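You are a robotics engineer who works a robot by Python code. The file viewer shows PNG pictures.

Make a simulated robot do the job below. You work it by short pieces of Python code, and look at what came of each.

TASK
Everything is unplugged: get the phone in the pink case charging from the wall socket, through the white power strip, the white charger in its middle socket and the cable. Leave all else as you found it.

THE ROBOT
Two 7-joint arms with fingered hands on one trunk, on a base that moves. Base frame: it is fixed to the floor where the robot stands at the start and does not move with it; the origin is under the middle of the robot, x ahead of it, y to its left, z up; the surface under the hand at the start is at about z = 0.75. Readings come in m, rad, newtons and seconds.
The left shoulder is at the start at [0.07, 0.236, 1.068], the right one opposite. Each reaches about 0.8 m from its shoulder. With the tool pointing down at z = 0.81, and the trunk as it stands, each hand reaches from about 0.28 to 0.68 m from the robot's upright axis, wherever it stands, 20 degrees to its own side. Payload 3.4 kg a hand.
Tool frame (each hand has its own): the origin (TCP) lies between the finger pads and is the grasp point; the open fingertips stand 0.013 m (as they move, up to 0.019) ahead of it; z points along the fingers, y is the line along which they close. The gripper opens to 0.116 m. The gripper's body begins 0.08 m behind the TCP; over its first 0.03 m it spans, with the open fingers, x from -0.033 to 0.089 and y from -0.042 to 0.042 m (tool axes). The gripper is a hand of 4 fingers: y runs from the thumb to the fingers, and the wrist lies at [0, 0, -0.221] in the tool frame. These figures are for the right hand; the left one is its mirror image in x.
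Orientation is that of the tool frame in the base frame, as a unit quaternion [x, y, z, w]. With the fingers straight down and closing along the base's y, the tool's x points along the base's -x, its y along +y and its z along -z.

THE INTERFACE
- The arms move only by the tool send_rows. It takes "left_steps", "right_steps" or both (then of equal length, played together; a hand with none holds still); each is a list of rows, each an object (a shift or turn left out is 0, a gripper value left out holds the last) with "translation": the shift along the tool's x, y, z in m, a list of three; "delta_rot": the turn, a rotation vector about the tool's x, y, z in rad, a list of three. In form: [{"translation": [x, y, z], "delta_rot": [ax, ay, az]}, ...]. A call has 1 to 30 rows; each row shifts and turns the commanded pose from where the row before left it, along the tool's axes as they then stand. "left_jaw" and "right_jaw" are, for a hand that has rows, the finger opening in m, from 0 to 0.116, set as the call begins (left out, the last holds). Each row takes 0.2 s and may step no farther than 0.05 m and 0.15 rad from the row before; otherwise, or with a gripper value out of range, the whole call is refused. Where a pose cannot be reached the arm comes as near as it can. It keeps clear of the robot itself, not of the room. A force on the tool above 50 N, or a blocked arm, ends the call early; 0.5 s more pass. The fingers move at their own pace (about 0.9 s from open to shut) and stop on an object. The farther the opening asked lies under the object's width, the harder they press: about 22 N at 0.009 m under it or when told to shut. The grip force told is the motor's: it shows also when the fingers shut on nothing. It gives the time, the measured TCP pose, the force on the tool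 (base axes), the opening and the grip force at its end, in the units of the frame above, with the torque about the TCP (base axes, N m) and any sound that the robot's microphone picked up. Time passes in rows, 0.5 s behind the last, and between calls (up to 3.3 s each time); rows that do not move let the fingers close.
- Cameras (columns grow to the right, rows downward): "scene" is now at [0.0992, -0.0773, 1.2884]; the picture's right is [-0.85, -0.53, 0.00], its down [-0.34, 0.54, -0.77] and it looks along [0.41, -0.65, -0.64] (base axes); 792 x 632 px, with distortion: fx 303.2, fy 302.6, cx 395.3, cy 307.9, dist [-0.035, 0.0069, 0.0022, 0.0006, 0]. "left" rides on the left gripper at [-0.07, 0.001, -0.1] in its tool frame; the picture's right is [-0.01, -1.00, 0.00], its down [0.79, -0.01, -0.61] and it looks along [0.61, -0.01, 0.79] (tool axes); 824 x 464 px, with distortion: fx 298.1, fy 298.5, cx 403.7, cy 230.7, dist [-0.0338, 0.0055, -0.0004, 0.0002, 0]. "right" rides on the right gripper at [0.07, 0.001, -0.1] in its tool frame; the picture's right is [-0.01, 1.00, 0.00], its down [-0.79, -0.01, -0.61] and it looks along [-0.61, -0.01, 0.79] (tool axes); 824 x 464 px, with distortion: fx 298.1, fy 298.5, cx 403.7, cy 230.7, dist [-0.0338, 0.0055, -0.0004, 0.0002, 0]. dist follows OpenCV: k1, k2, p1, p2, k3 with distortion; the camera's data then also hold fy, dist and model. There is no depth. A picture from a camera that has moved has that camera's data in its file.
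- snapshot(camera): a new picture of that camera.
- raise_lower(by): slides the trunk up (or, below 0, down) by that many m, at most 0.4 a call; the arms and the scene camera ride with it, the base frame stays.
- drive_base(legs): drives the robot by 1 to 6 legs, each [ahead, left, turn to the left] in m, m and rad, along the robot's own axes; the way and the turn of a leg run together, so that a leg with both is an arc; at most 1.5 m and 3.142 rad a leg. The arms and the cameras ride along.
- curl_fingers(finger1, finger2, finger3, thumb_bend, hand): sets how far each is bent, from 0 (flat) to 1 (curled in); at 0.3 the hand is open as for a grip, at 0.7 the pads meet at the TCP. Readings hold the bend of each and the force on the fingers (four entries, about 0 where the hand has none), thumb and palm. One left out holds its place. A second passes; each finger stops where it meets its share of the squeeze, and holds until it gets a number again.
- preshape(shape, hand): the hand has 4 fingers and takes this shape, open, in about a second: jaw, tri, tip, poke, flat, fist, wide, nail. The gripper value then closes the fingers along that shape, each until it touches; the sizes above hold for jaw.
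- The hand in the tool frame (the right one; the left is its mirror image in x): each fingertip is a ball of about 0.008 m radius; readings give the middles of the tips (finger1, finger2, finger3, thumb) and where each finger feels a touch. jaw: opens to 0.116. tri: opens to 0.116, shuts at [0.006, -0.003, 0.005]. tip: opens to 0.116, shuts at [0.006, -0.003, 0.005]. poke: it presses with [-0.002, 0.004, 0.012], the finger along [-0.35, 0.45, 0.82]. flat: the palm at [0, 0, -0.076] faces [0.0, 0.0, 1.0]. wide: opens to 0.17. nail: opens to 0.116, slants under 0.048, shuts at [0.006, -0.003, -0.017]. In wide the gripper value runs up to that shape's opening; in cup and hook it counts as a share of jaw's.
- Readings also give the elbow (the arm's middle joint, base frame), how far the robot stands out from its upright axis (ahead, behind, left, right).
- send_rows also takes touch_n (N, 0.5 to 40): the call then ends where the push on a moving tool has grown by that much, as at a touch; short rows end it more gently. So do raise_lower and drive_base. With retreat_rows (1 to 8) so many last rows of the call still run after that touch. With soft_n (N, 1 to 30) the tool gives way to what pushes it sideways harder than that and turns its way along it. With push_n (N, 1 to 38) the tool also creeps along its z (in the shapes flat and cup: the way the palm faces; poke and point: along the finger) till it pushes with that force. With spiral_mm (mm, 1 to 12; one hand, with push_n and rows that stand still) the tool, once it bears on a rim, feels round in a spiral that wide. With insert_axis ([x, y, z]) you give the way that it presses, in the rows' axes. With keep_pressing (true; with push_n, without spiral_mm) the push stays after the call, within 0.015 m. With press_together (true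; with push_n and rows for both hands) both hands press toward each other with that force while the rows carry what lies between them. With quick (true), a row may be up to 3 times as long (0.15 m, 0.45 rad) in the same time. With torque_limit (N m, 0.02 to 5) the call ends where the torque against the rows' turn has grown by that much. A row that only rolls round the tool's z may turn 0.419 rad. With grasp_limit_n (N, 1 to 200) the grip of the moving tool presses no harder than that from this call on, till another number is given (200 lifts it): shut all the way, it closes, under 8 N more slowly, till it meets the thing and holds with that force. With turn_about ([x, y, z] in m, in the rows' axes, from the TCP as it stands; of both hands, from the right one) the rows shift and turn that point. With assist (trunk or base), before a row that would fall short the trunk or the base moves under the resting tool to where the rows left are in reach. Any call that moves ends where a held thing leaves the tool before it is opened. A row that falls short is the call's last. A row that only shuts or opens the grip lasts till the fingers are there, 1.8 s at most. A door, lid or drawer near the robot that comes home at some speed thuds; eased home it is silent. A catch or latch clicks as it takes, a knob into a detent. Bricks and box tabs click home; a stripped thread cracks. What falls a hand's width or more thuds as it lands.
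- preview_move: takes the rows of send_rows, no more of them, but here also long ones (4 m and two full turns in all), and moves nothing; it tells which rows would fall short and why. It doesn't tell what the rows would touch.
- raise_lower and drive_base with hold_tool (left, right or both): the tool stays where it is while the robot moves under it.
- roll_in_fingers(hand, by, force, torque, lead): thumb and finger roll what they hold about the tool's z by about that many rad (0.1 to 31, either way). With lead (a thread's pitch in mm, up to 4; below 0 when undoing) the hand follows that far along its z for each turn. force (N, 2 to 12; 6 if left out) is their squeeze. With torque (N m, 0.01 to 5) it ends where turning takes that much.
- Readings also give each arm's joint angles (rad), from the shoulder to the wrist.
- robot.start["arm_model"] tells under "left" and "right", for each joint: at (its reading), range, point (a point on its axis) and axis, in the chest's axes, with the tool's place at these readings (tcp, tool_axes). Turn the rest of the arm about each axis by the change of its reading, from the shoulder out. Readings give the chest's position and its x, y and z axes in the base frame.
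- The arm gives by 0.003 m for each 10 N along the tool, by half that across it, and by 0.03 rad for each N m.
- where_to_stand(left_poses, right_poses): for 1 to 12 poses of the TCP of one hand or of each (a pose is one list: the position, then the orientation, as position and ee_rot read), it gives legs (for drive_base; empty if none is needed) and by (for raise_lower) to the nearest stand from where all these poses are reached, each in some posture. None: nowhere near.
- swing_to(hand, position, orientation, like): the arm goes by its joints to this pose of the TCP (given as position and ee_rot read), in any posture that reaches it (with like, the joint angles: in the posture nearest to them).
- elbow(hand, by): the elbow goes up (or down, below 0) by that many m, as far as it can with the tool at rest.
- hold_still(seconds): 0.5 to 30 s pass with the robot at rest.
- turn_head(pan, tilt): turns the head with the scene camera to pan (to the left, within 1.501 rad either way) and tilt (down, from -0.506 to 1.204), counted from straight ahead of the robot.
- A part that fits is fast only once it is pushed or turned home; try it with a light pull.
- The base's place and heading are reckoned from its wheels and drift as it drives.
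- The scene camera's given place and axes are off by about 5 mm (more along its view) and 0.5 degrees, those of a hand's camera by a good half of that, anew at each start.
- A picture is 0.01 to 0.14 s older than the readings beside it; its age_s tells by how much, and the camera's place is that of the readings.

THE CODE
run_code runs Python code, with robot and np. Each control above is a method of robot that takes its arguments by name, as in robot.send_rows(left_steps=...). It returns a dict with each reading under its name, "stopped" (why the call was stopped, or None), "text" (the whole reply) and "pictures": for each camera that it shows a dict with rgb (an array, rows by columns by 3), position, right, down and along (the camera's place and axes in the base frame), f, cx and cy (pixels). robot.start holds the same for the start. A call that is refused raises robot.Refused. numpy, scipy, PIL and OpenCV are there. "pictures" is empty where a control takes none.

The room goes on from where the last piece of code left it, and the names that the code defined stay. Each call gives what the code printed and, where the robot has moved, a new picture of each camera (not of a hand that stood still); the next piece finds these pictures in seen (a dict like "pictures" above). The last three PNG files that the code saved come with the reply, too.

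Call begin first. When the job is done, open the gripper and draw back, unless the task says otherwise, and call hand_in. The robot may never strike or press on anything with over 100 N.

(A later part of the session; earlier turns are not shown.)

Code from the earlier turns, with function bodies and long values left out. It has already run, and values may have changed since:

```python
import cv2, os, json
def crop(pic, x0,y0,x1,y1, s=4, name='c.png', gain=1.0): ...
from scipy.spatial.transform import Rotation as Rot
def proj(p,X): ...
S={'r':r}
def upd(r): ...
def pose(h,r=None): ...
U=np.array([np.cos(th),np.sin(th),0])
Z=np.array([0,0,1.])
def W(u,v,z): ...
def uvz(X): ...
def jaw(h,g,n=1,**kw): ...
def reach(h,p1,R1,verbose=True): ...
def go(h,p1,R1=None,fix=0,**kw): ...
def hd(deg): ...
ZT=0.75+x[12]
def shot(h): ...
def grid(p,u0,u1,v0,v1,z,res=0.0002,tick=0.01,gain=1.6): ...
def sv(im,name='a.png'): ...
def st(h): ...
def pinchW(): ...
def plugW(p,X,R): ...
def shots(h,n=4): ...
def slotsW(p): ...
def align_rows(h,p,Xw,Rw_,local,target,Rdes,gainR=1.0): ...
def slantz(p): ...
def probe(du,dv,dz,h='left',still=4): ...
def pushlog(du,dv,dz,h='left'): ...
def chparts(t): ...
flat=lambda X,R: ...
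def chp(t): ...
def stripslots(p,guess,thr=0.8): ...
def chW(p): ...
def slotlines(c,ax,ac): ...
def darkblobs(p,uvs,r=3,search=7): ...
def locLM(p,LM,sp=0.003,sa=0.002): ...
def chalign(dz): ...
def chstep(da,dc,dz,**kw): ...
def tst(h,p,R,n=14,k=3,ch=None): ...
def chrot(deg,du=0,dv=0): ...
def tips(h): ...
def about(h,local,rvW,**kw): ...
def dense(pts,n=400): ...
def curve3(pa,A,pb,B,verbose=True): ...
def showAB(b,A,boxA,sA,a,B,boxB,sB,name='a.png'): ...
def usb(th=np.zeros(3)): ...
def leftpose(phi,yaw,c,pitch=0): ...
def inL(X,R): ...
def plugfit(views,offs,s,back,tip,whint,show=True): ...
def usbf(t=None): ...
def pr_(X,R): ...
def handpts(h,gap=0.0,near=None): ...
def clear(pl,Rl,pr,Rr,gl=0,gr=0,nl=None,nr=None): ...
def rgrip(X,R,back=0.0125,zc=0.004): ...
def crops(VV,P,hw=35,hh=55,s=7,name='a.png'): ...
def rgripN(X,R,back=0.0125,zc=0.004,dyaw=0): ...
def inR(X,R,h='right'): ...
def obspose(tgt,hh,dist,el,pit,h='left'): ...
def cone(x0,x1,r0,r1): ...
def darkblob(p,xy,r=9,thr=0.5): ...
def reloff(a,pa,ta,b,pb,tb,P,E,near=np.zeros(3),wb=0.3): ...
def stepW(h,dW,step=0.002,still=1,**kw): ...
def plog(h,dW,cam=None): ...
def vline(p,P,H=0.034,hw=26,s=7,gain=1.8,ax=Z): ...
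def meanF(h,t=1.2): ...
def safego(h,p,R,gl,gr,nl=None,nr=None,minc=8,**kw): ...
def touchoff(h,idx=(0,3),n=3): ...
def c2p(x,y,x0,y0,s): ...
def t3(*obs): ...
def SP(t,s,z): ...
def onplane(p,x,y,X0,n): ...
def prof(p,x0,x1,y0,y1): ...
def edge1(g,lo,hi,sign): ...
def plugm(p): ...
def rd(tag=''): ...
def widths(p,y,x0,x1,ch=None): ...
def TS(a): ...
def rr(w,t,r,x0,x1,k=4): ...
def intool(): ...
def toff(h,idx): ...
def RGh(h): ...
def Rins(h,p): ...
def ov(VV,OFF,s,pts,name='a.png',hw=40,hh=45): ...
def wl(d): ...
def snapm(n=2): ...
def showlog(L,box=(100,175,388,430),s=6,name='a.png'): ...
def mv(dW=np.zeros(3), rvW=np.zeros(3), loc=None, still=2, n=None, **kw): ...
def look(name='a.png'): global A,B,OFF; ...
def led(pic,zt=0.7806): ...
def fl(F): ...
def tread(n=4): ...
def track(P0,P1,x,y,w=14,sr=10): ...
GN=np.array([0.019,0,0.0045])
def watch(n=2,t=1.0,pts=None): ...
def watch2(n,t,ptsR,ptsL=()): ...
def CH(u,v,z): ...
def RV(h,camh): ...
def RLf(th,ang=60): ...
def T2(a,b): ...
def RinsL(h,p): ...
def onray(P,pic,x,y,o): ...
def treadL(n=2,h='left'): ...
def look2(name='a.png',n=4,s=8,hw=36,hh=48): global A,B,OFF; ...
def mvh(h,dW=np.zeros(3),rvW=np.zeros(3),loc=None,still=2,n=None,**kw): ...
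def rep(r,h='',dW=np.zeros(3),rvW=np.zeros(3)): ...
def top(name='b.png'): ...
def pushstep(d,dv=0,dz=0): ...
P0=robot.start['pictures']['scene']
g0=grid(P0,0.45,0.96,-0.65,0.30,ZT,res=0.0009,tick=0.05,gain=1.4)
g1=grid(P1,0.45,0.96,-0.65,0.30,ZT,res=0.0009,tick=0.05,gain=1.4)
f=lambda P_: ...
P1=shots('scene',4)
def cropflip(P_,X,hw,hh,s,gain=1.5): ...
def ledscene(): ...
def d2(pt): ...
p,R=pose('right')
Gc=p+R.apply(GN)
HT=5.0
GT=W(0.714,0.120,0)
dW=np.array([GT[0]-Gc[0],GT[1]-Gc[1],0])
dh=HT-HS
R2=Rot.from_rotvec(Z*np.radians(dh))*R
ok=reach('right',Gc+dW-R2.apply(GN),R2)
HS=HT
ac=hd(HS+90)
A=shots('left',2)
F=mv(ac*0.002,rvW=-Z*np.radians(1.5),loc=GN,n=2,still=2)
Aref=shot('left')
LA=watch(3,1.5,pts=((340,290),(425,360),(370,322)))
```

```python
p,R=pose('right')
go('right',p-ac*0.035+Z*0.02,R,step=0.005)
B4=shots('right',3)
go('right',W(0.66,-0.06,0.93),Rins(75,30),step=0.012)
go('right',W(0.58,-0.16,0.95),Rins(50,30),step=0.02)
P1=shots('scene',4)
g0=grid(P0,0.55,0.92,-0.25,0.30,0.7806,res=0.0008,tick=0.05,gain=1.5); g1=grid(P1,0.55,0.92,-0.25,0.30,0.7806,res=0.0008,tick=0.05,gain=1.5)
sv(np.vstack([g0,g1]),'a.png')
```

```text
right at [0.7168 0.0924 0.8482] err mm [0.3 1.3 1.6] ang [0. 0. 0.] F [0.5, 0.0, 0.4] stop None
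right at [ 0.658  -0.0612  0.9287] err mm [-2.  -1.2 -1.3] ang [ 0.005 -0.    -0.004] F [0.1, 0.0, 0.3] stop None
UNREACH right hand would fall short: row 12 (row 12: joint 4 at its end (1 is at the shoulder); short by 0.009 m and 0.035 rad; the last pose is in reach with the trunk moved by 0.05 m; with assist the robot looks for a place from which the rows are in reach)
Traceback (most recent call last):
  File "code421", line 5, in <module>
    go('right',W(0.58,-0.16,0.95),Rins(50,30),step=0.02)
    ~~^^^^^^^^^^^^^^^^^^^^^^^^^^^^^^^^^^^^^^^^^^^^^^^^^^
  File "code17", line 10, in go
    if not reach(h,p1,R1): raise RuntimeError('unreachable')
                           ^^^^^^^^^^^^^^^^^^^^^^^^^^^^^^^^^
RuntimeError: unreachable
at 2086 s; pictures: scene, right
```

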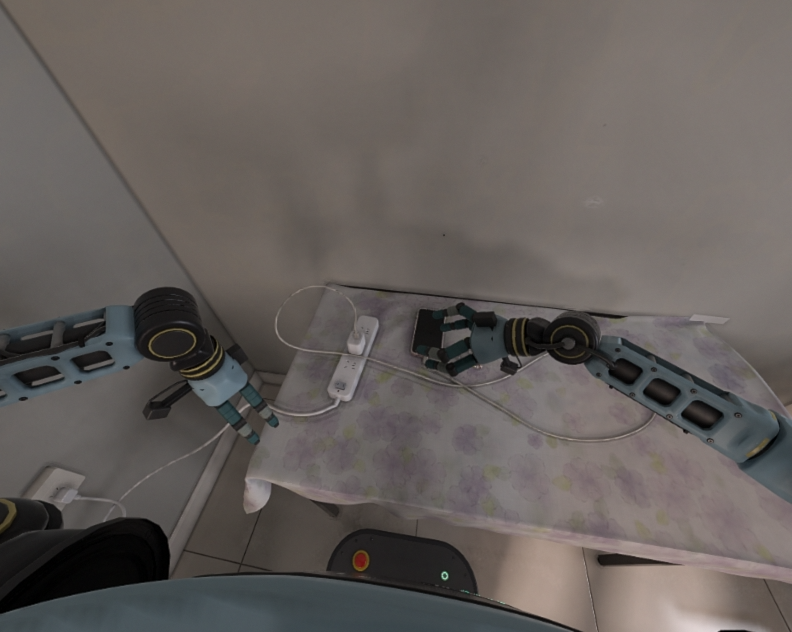

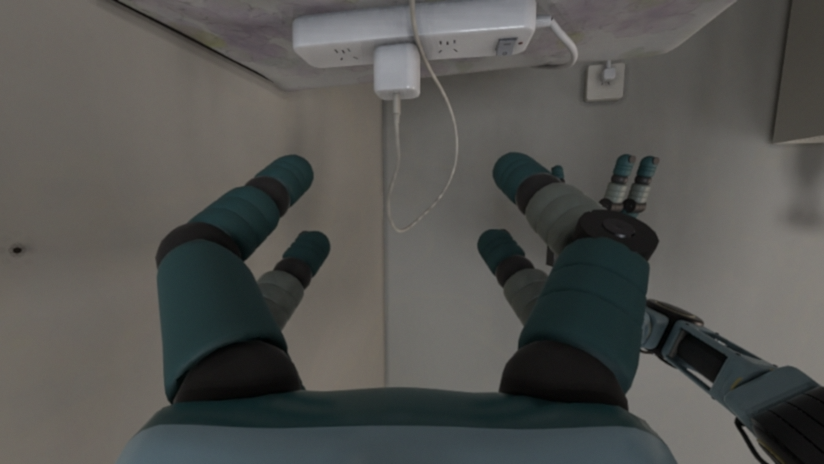

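```python
go('right',W(0.66,-0.22,0.95),Rins(65,35),step=0.02)
P1=shots('scene',4)
g0=grid(P0,0.55,0.92,-0.25,0.30,0.7806,res=0.0007,tick=0.05,gain=1.5); g1=grid(P1,0.55,0.92,-0.25,0.30,0.7806,res=0.0007,tick=0.05,gain=1.5)
sv(np.vstack([g0,g1]),'a.png')
```

```text
right at [ 0.66   -0.2184  0.9504] err mm [-0.   1.6  0.4] ang [-0.    -0.001  0.   ] F [0.0, -0.3, -0.6] stop None
at 2089 s; pictures: scene, right, a.png
```

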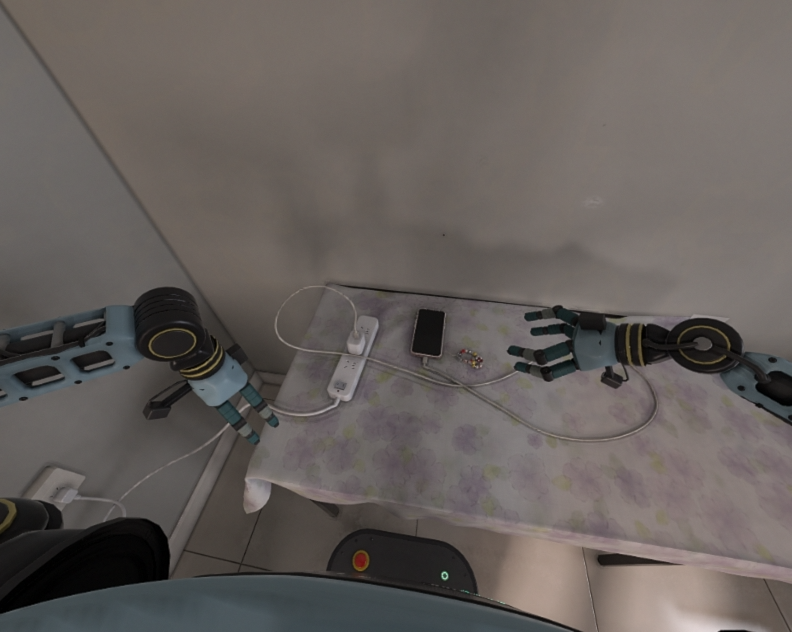

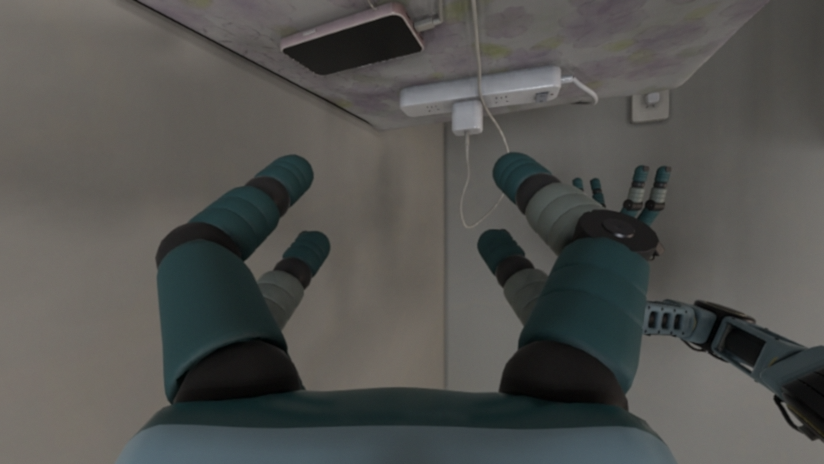

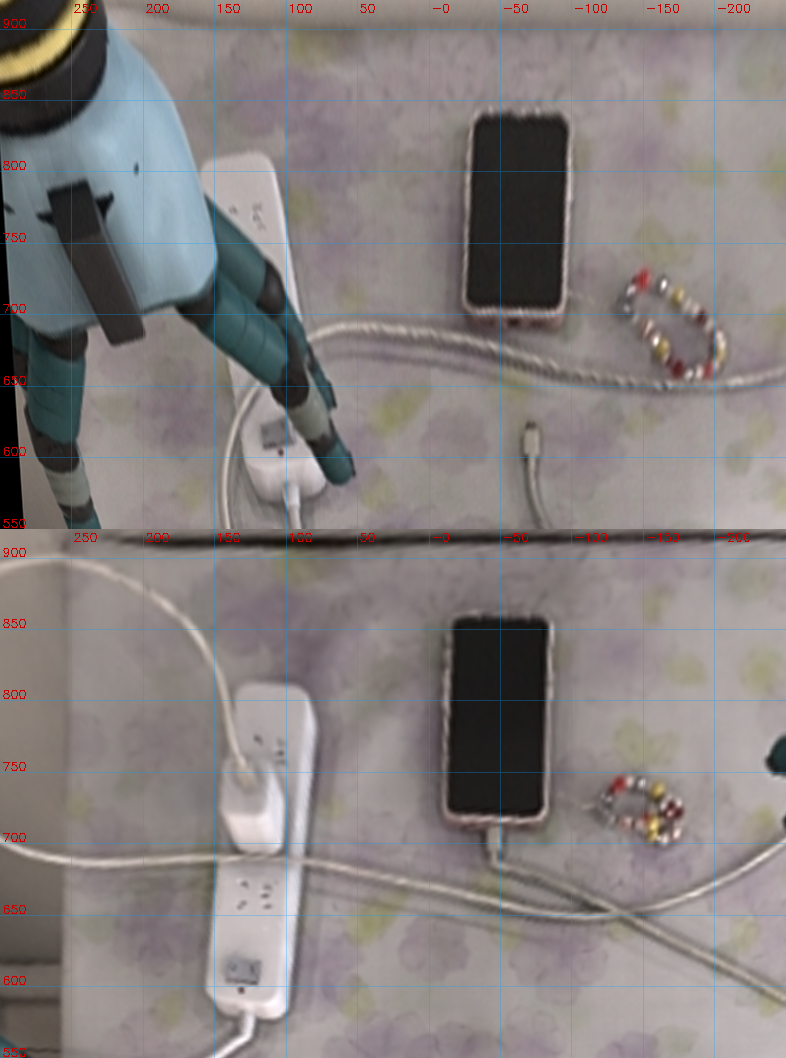

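```python
go('left',W(0.57,0.135,0.875),RV('left',175),step=0.015)
A9=shots('left',4)
def ledat(pic,X0,w=25):
    im=pic['rgb'].astype(np.float32); sc=cv2.GaussianBlur(im[...,0]-0.5*(im[...,1]+im[...,2]),(0,0),1.0); x,y=[int(t) for t in proj(pic,X0)]
    sub=sc[y-w:y+w,x-w:x+w]; j,i=np.unravel_index(sub.argmax(),sub.shape); return (x-w+i,y-w+j),np.round(im[y-w+j,x-w+i])
(px,py),col=ledat(A9,W(0.597,0.131,0.7806)); print(px,py,col)
LA=watch(3,6.0,pts=((int(px),int(py)+12),(int(px),int(py)+75)))
crop(A9,300,90,520,380,s=3,name='a.png',gain=1.4)
```

```text
left at [0.5711 0.1347 0.8756] err mm [ 1.1 -0.3  0.6] ang [ 0.001  0.006 -0.001] F [0.4, 0.3, 1.3] stop None
398 177 [49. 21. 20.]
None [[-0.3, 0.0], [-0.2, 0.0]]
None [[-0.3, 0.0], [-0.2, 0.0]]
None [[-0.3, 0.0], [-0.2, 0.0]]
at 2110 s; pictures: scene, left, a.png
```

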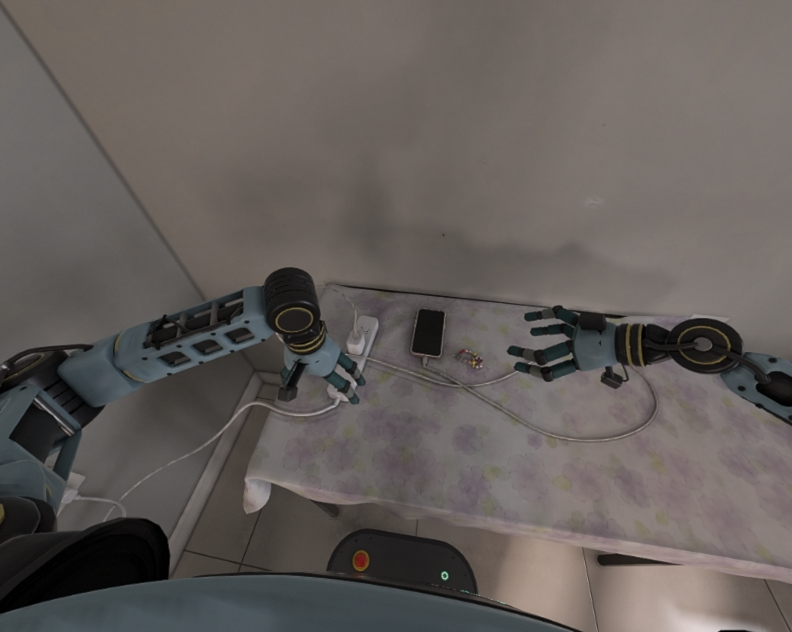

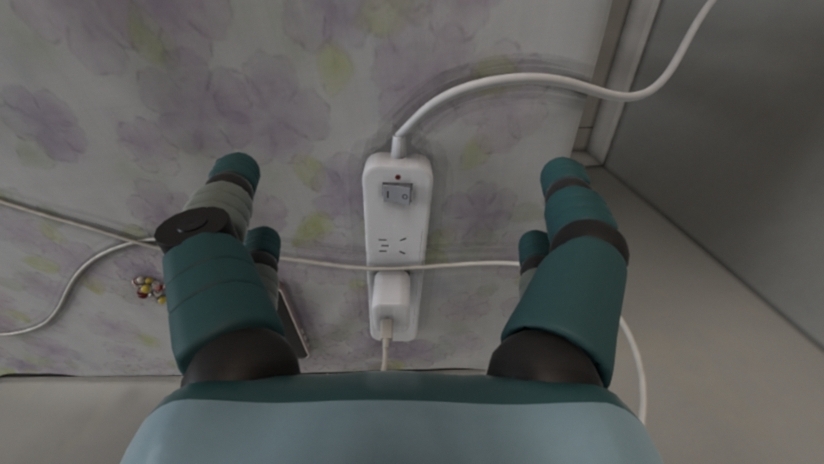

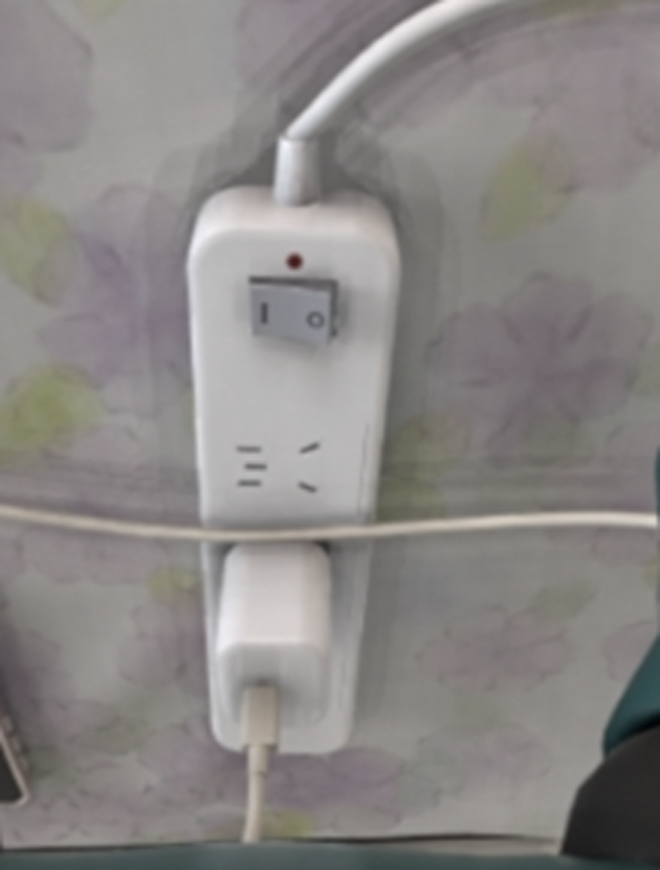

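```python
go('left',W(0.60,-0.03,0.875),RV('left',180),step=0.015)
safego('left',W(0.70,-0.043,0.825),RV('left',180),0.116,0.07,step=0.01)
A10=shots('left',5)
sv(np.ascontiguousarray(cropflip(A10,W(0.725,-0.045,0.757),70,50,7,gain=1.6)))
```

```text
left at [ 0.5986 -0.0315  0.8742] err mm [-1.4 -1.5 -0.8] ang [ 0.005 -0.009  0.001] F [0.3, 0.4, -0.8] stop None
clear (81, [19.0, 69.0, -42.0], [-19.0, 43.0, 5.0])
left at [ 0.7015 -0.0412  0.824 ] err mm [ 1.5  1.8 -1. ] ang [-0.002 -0.002  0.001] F [0.8, -0.1, 0.0] stop None
at 2116 s; pictures: scene, left, a.png
```

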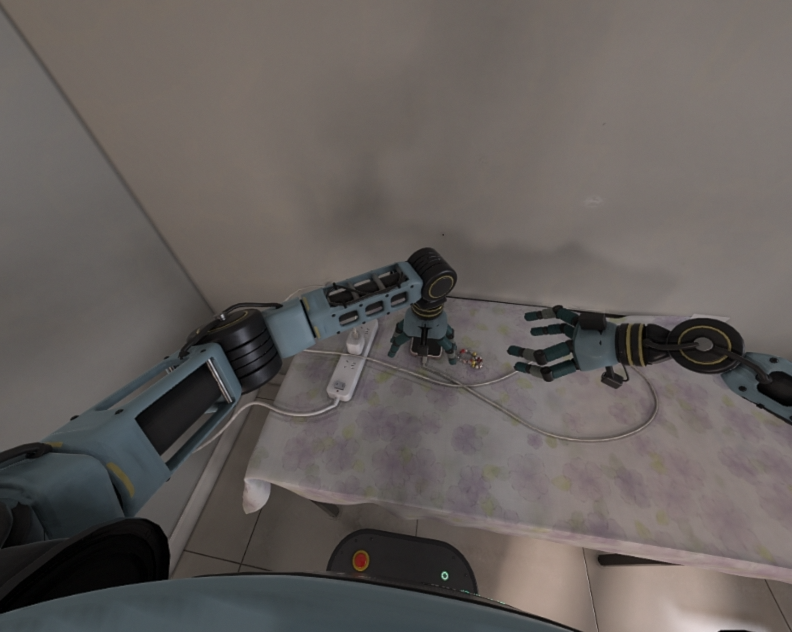

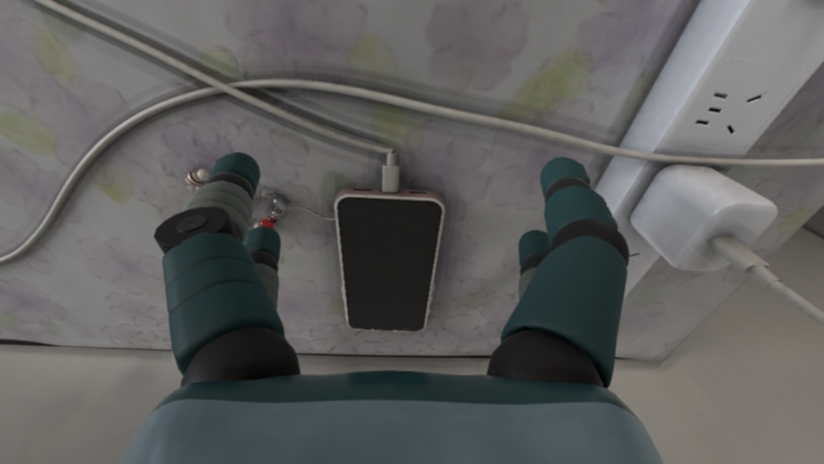

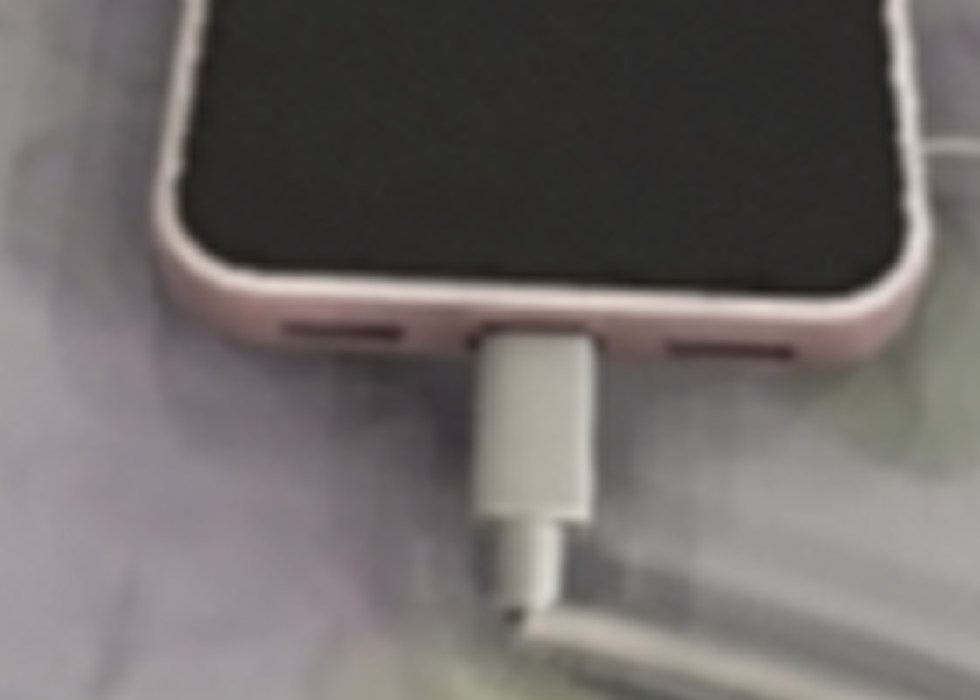

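```python
go('left',W(0.62,-0.03,0.88),RV('left',180),step=0.012)
r=jaw('right',0.116,n=1)
r=upd(robot.raise_lower(by=0.10))
r=upd(robot.drive_base(legs=[[-0.18,0,0]])); print(r['stopped'],r.get('heard'))
st('left'); st('right')
Pa=shots('scene',3); r=upd(robot.hold_still(seconds=10)); Pb=shots('scene',3); print(r.get('heard'))
pts=[proj(Pa,X_) for X_ in (W(0.60,0.13,0.78),W(0.80,0.11,0.78),W(0.73,-0.045,0.76))]
print([track(Pa,Pb,int(x),int(y)) for x,y in pts])
sv(grid(Pb,0.40,0.96,-0.65,0.32,ZT,res=0.0009,tick=0.05,gain=1.4))
```

```text
left at [ 0.6187 -0.0317  0.8796] err mm [-1.3 -1.7 -0.4] ang [-0.003  0.01  -0.001] F [-0.1, 0.5, 0.9] stop None
None None
left uvz=[442.7 -31.2 978.1] F=[-0.2 -0.1  0.2] T=[ 0.03 -0.01  0.  ] gap=0.1159 gf=0.0 ff=[0.0, 0.0, 0.0, 0.0, 0.0, 0.0] stop=None
     stops so far : 1, the hardest at 53 N
right uvz=[ 486.6 -219.1 1049.4] F=[0.1 0.1 0.8] T=[ 0.01 -0.01  0.01] gap=0.1153 gf=0.0 ff=[0.0, 0.0, 0.0, 0.1, 0.0, 0.1] stop=None
     stops so far : 1, the hardest at 53 N
None
[[0.0, 0.0], [0.0, 0.0], [0.0, 0.0]]
at 2134 s; pictures: scene, right, left, a.png
```

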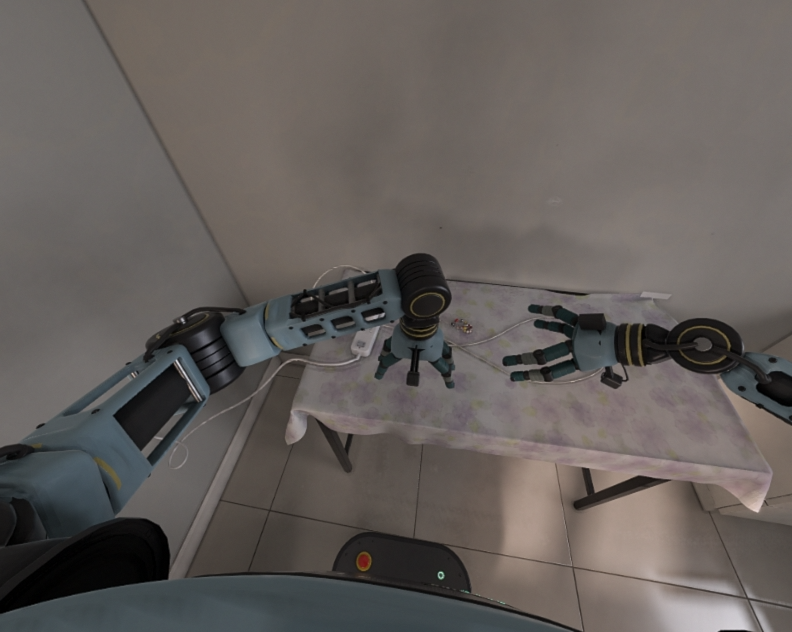

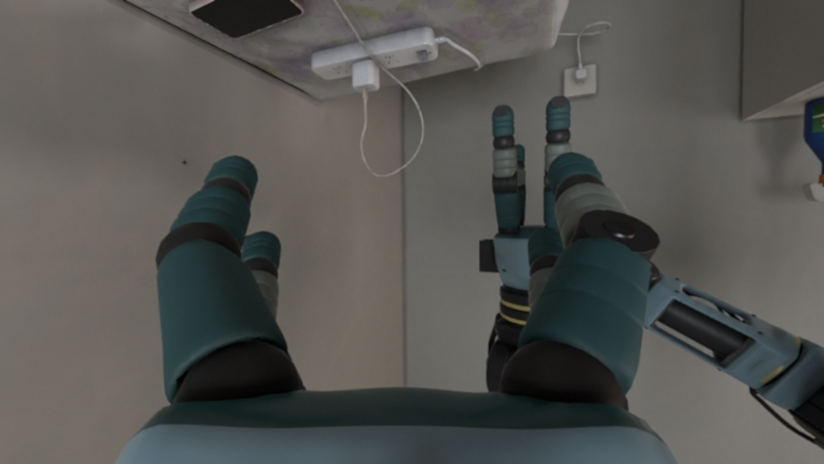

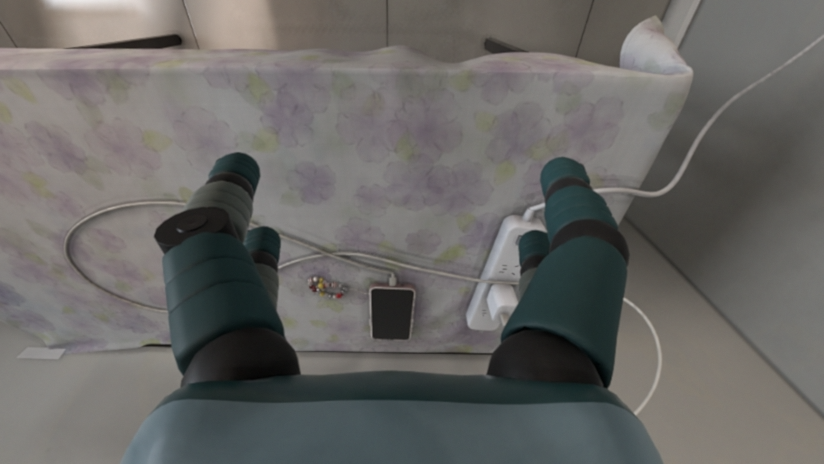

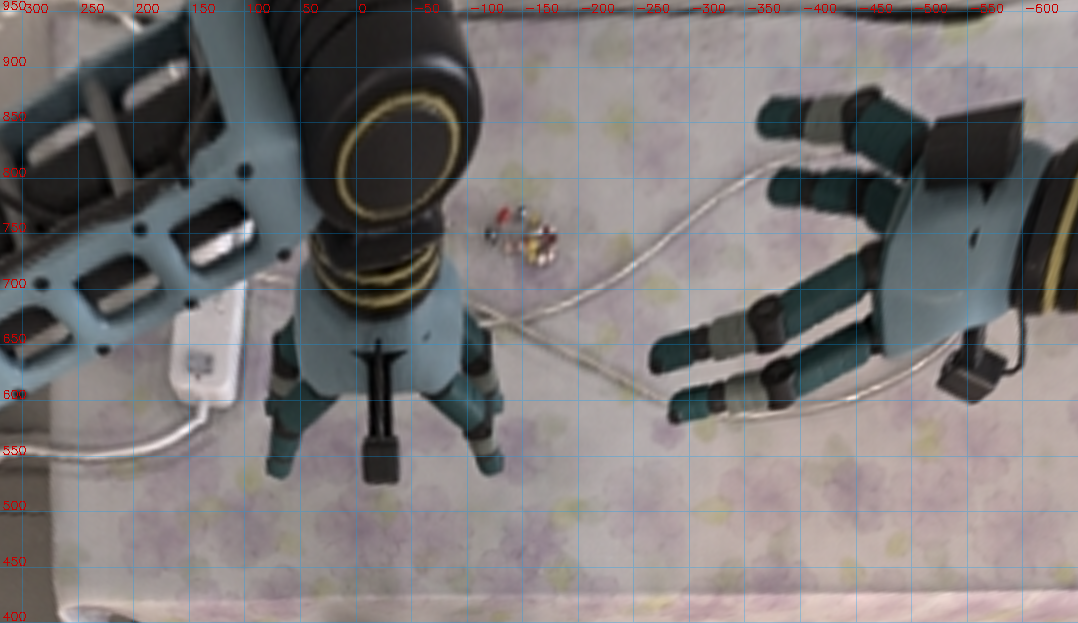

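```python
XW=onplane(Pb,656,295,W(0.95,0,0),U); print(np.round(uvz(XW),3))
r=upd(robot.turn_head(pan=-0.7,tilt=0.5)); Pc_=shots('scene',5)
def cropn(P_,X,hw,hh,s,gain=1.5):
    x,y=proj(P_,X); x=int(x);y=int(y)
    M=np.float32([[s,0,-(x-hw-0.5)*s-0.5],[0,s,-(y-hh-0.5)*s-0.5]])
    return np.clip(cv2.warpAffine(P_['rgb'].astype(np.float32),M,(2*hw*s,2*hh*s),flags=cv2.INTER_CUBIC)*gain,0,255).astype(np.uint8)
sv(np.hstack([cropn(Pc_,XW,40,35,7),cropn(P0,XW,40,35,7)]))
```

```text
[ 0.95  -0.778  0.781]
at 2135 s; pictures: scene, a.png
```

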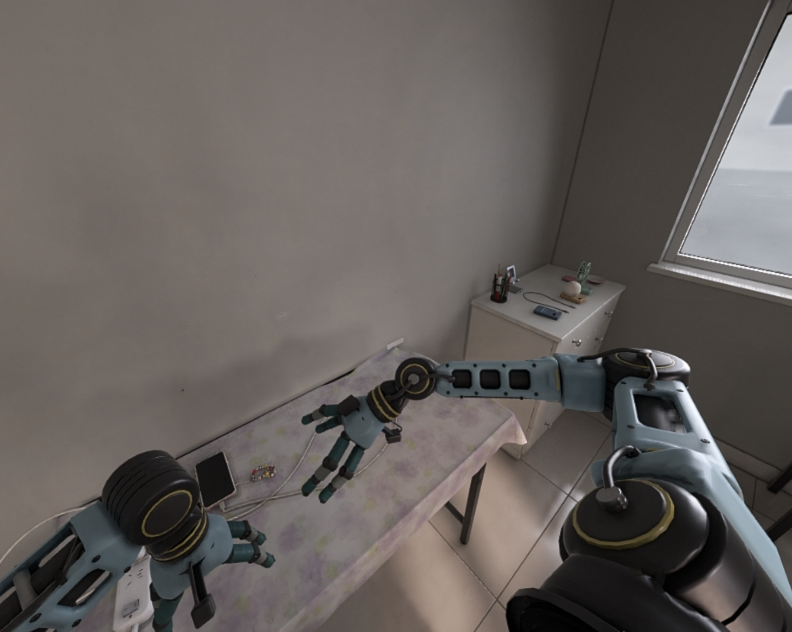

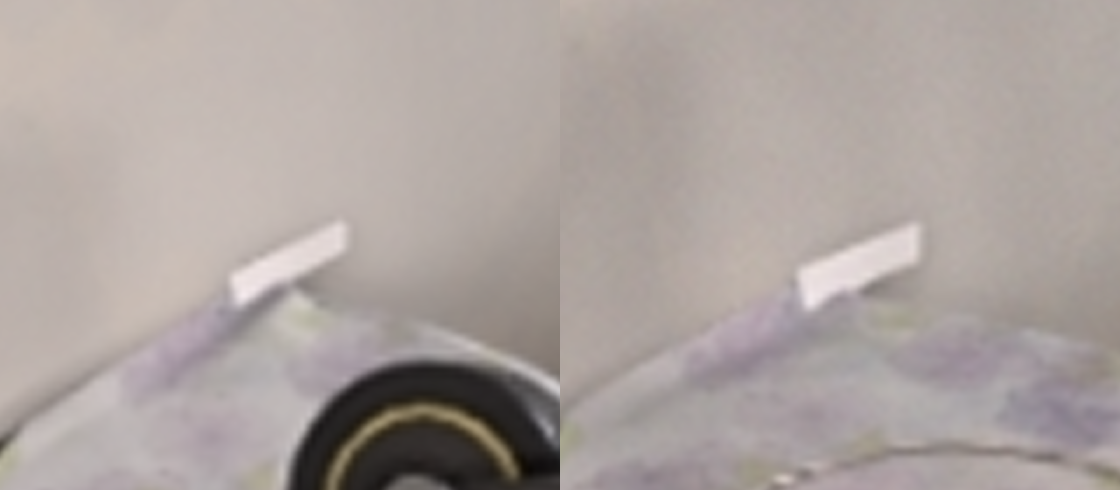

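Request:
hand_in()

```text
Handed in.
```

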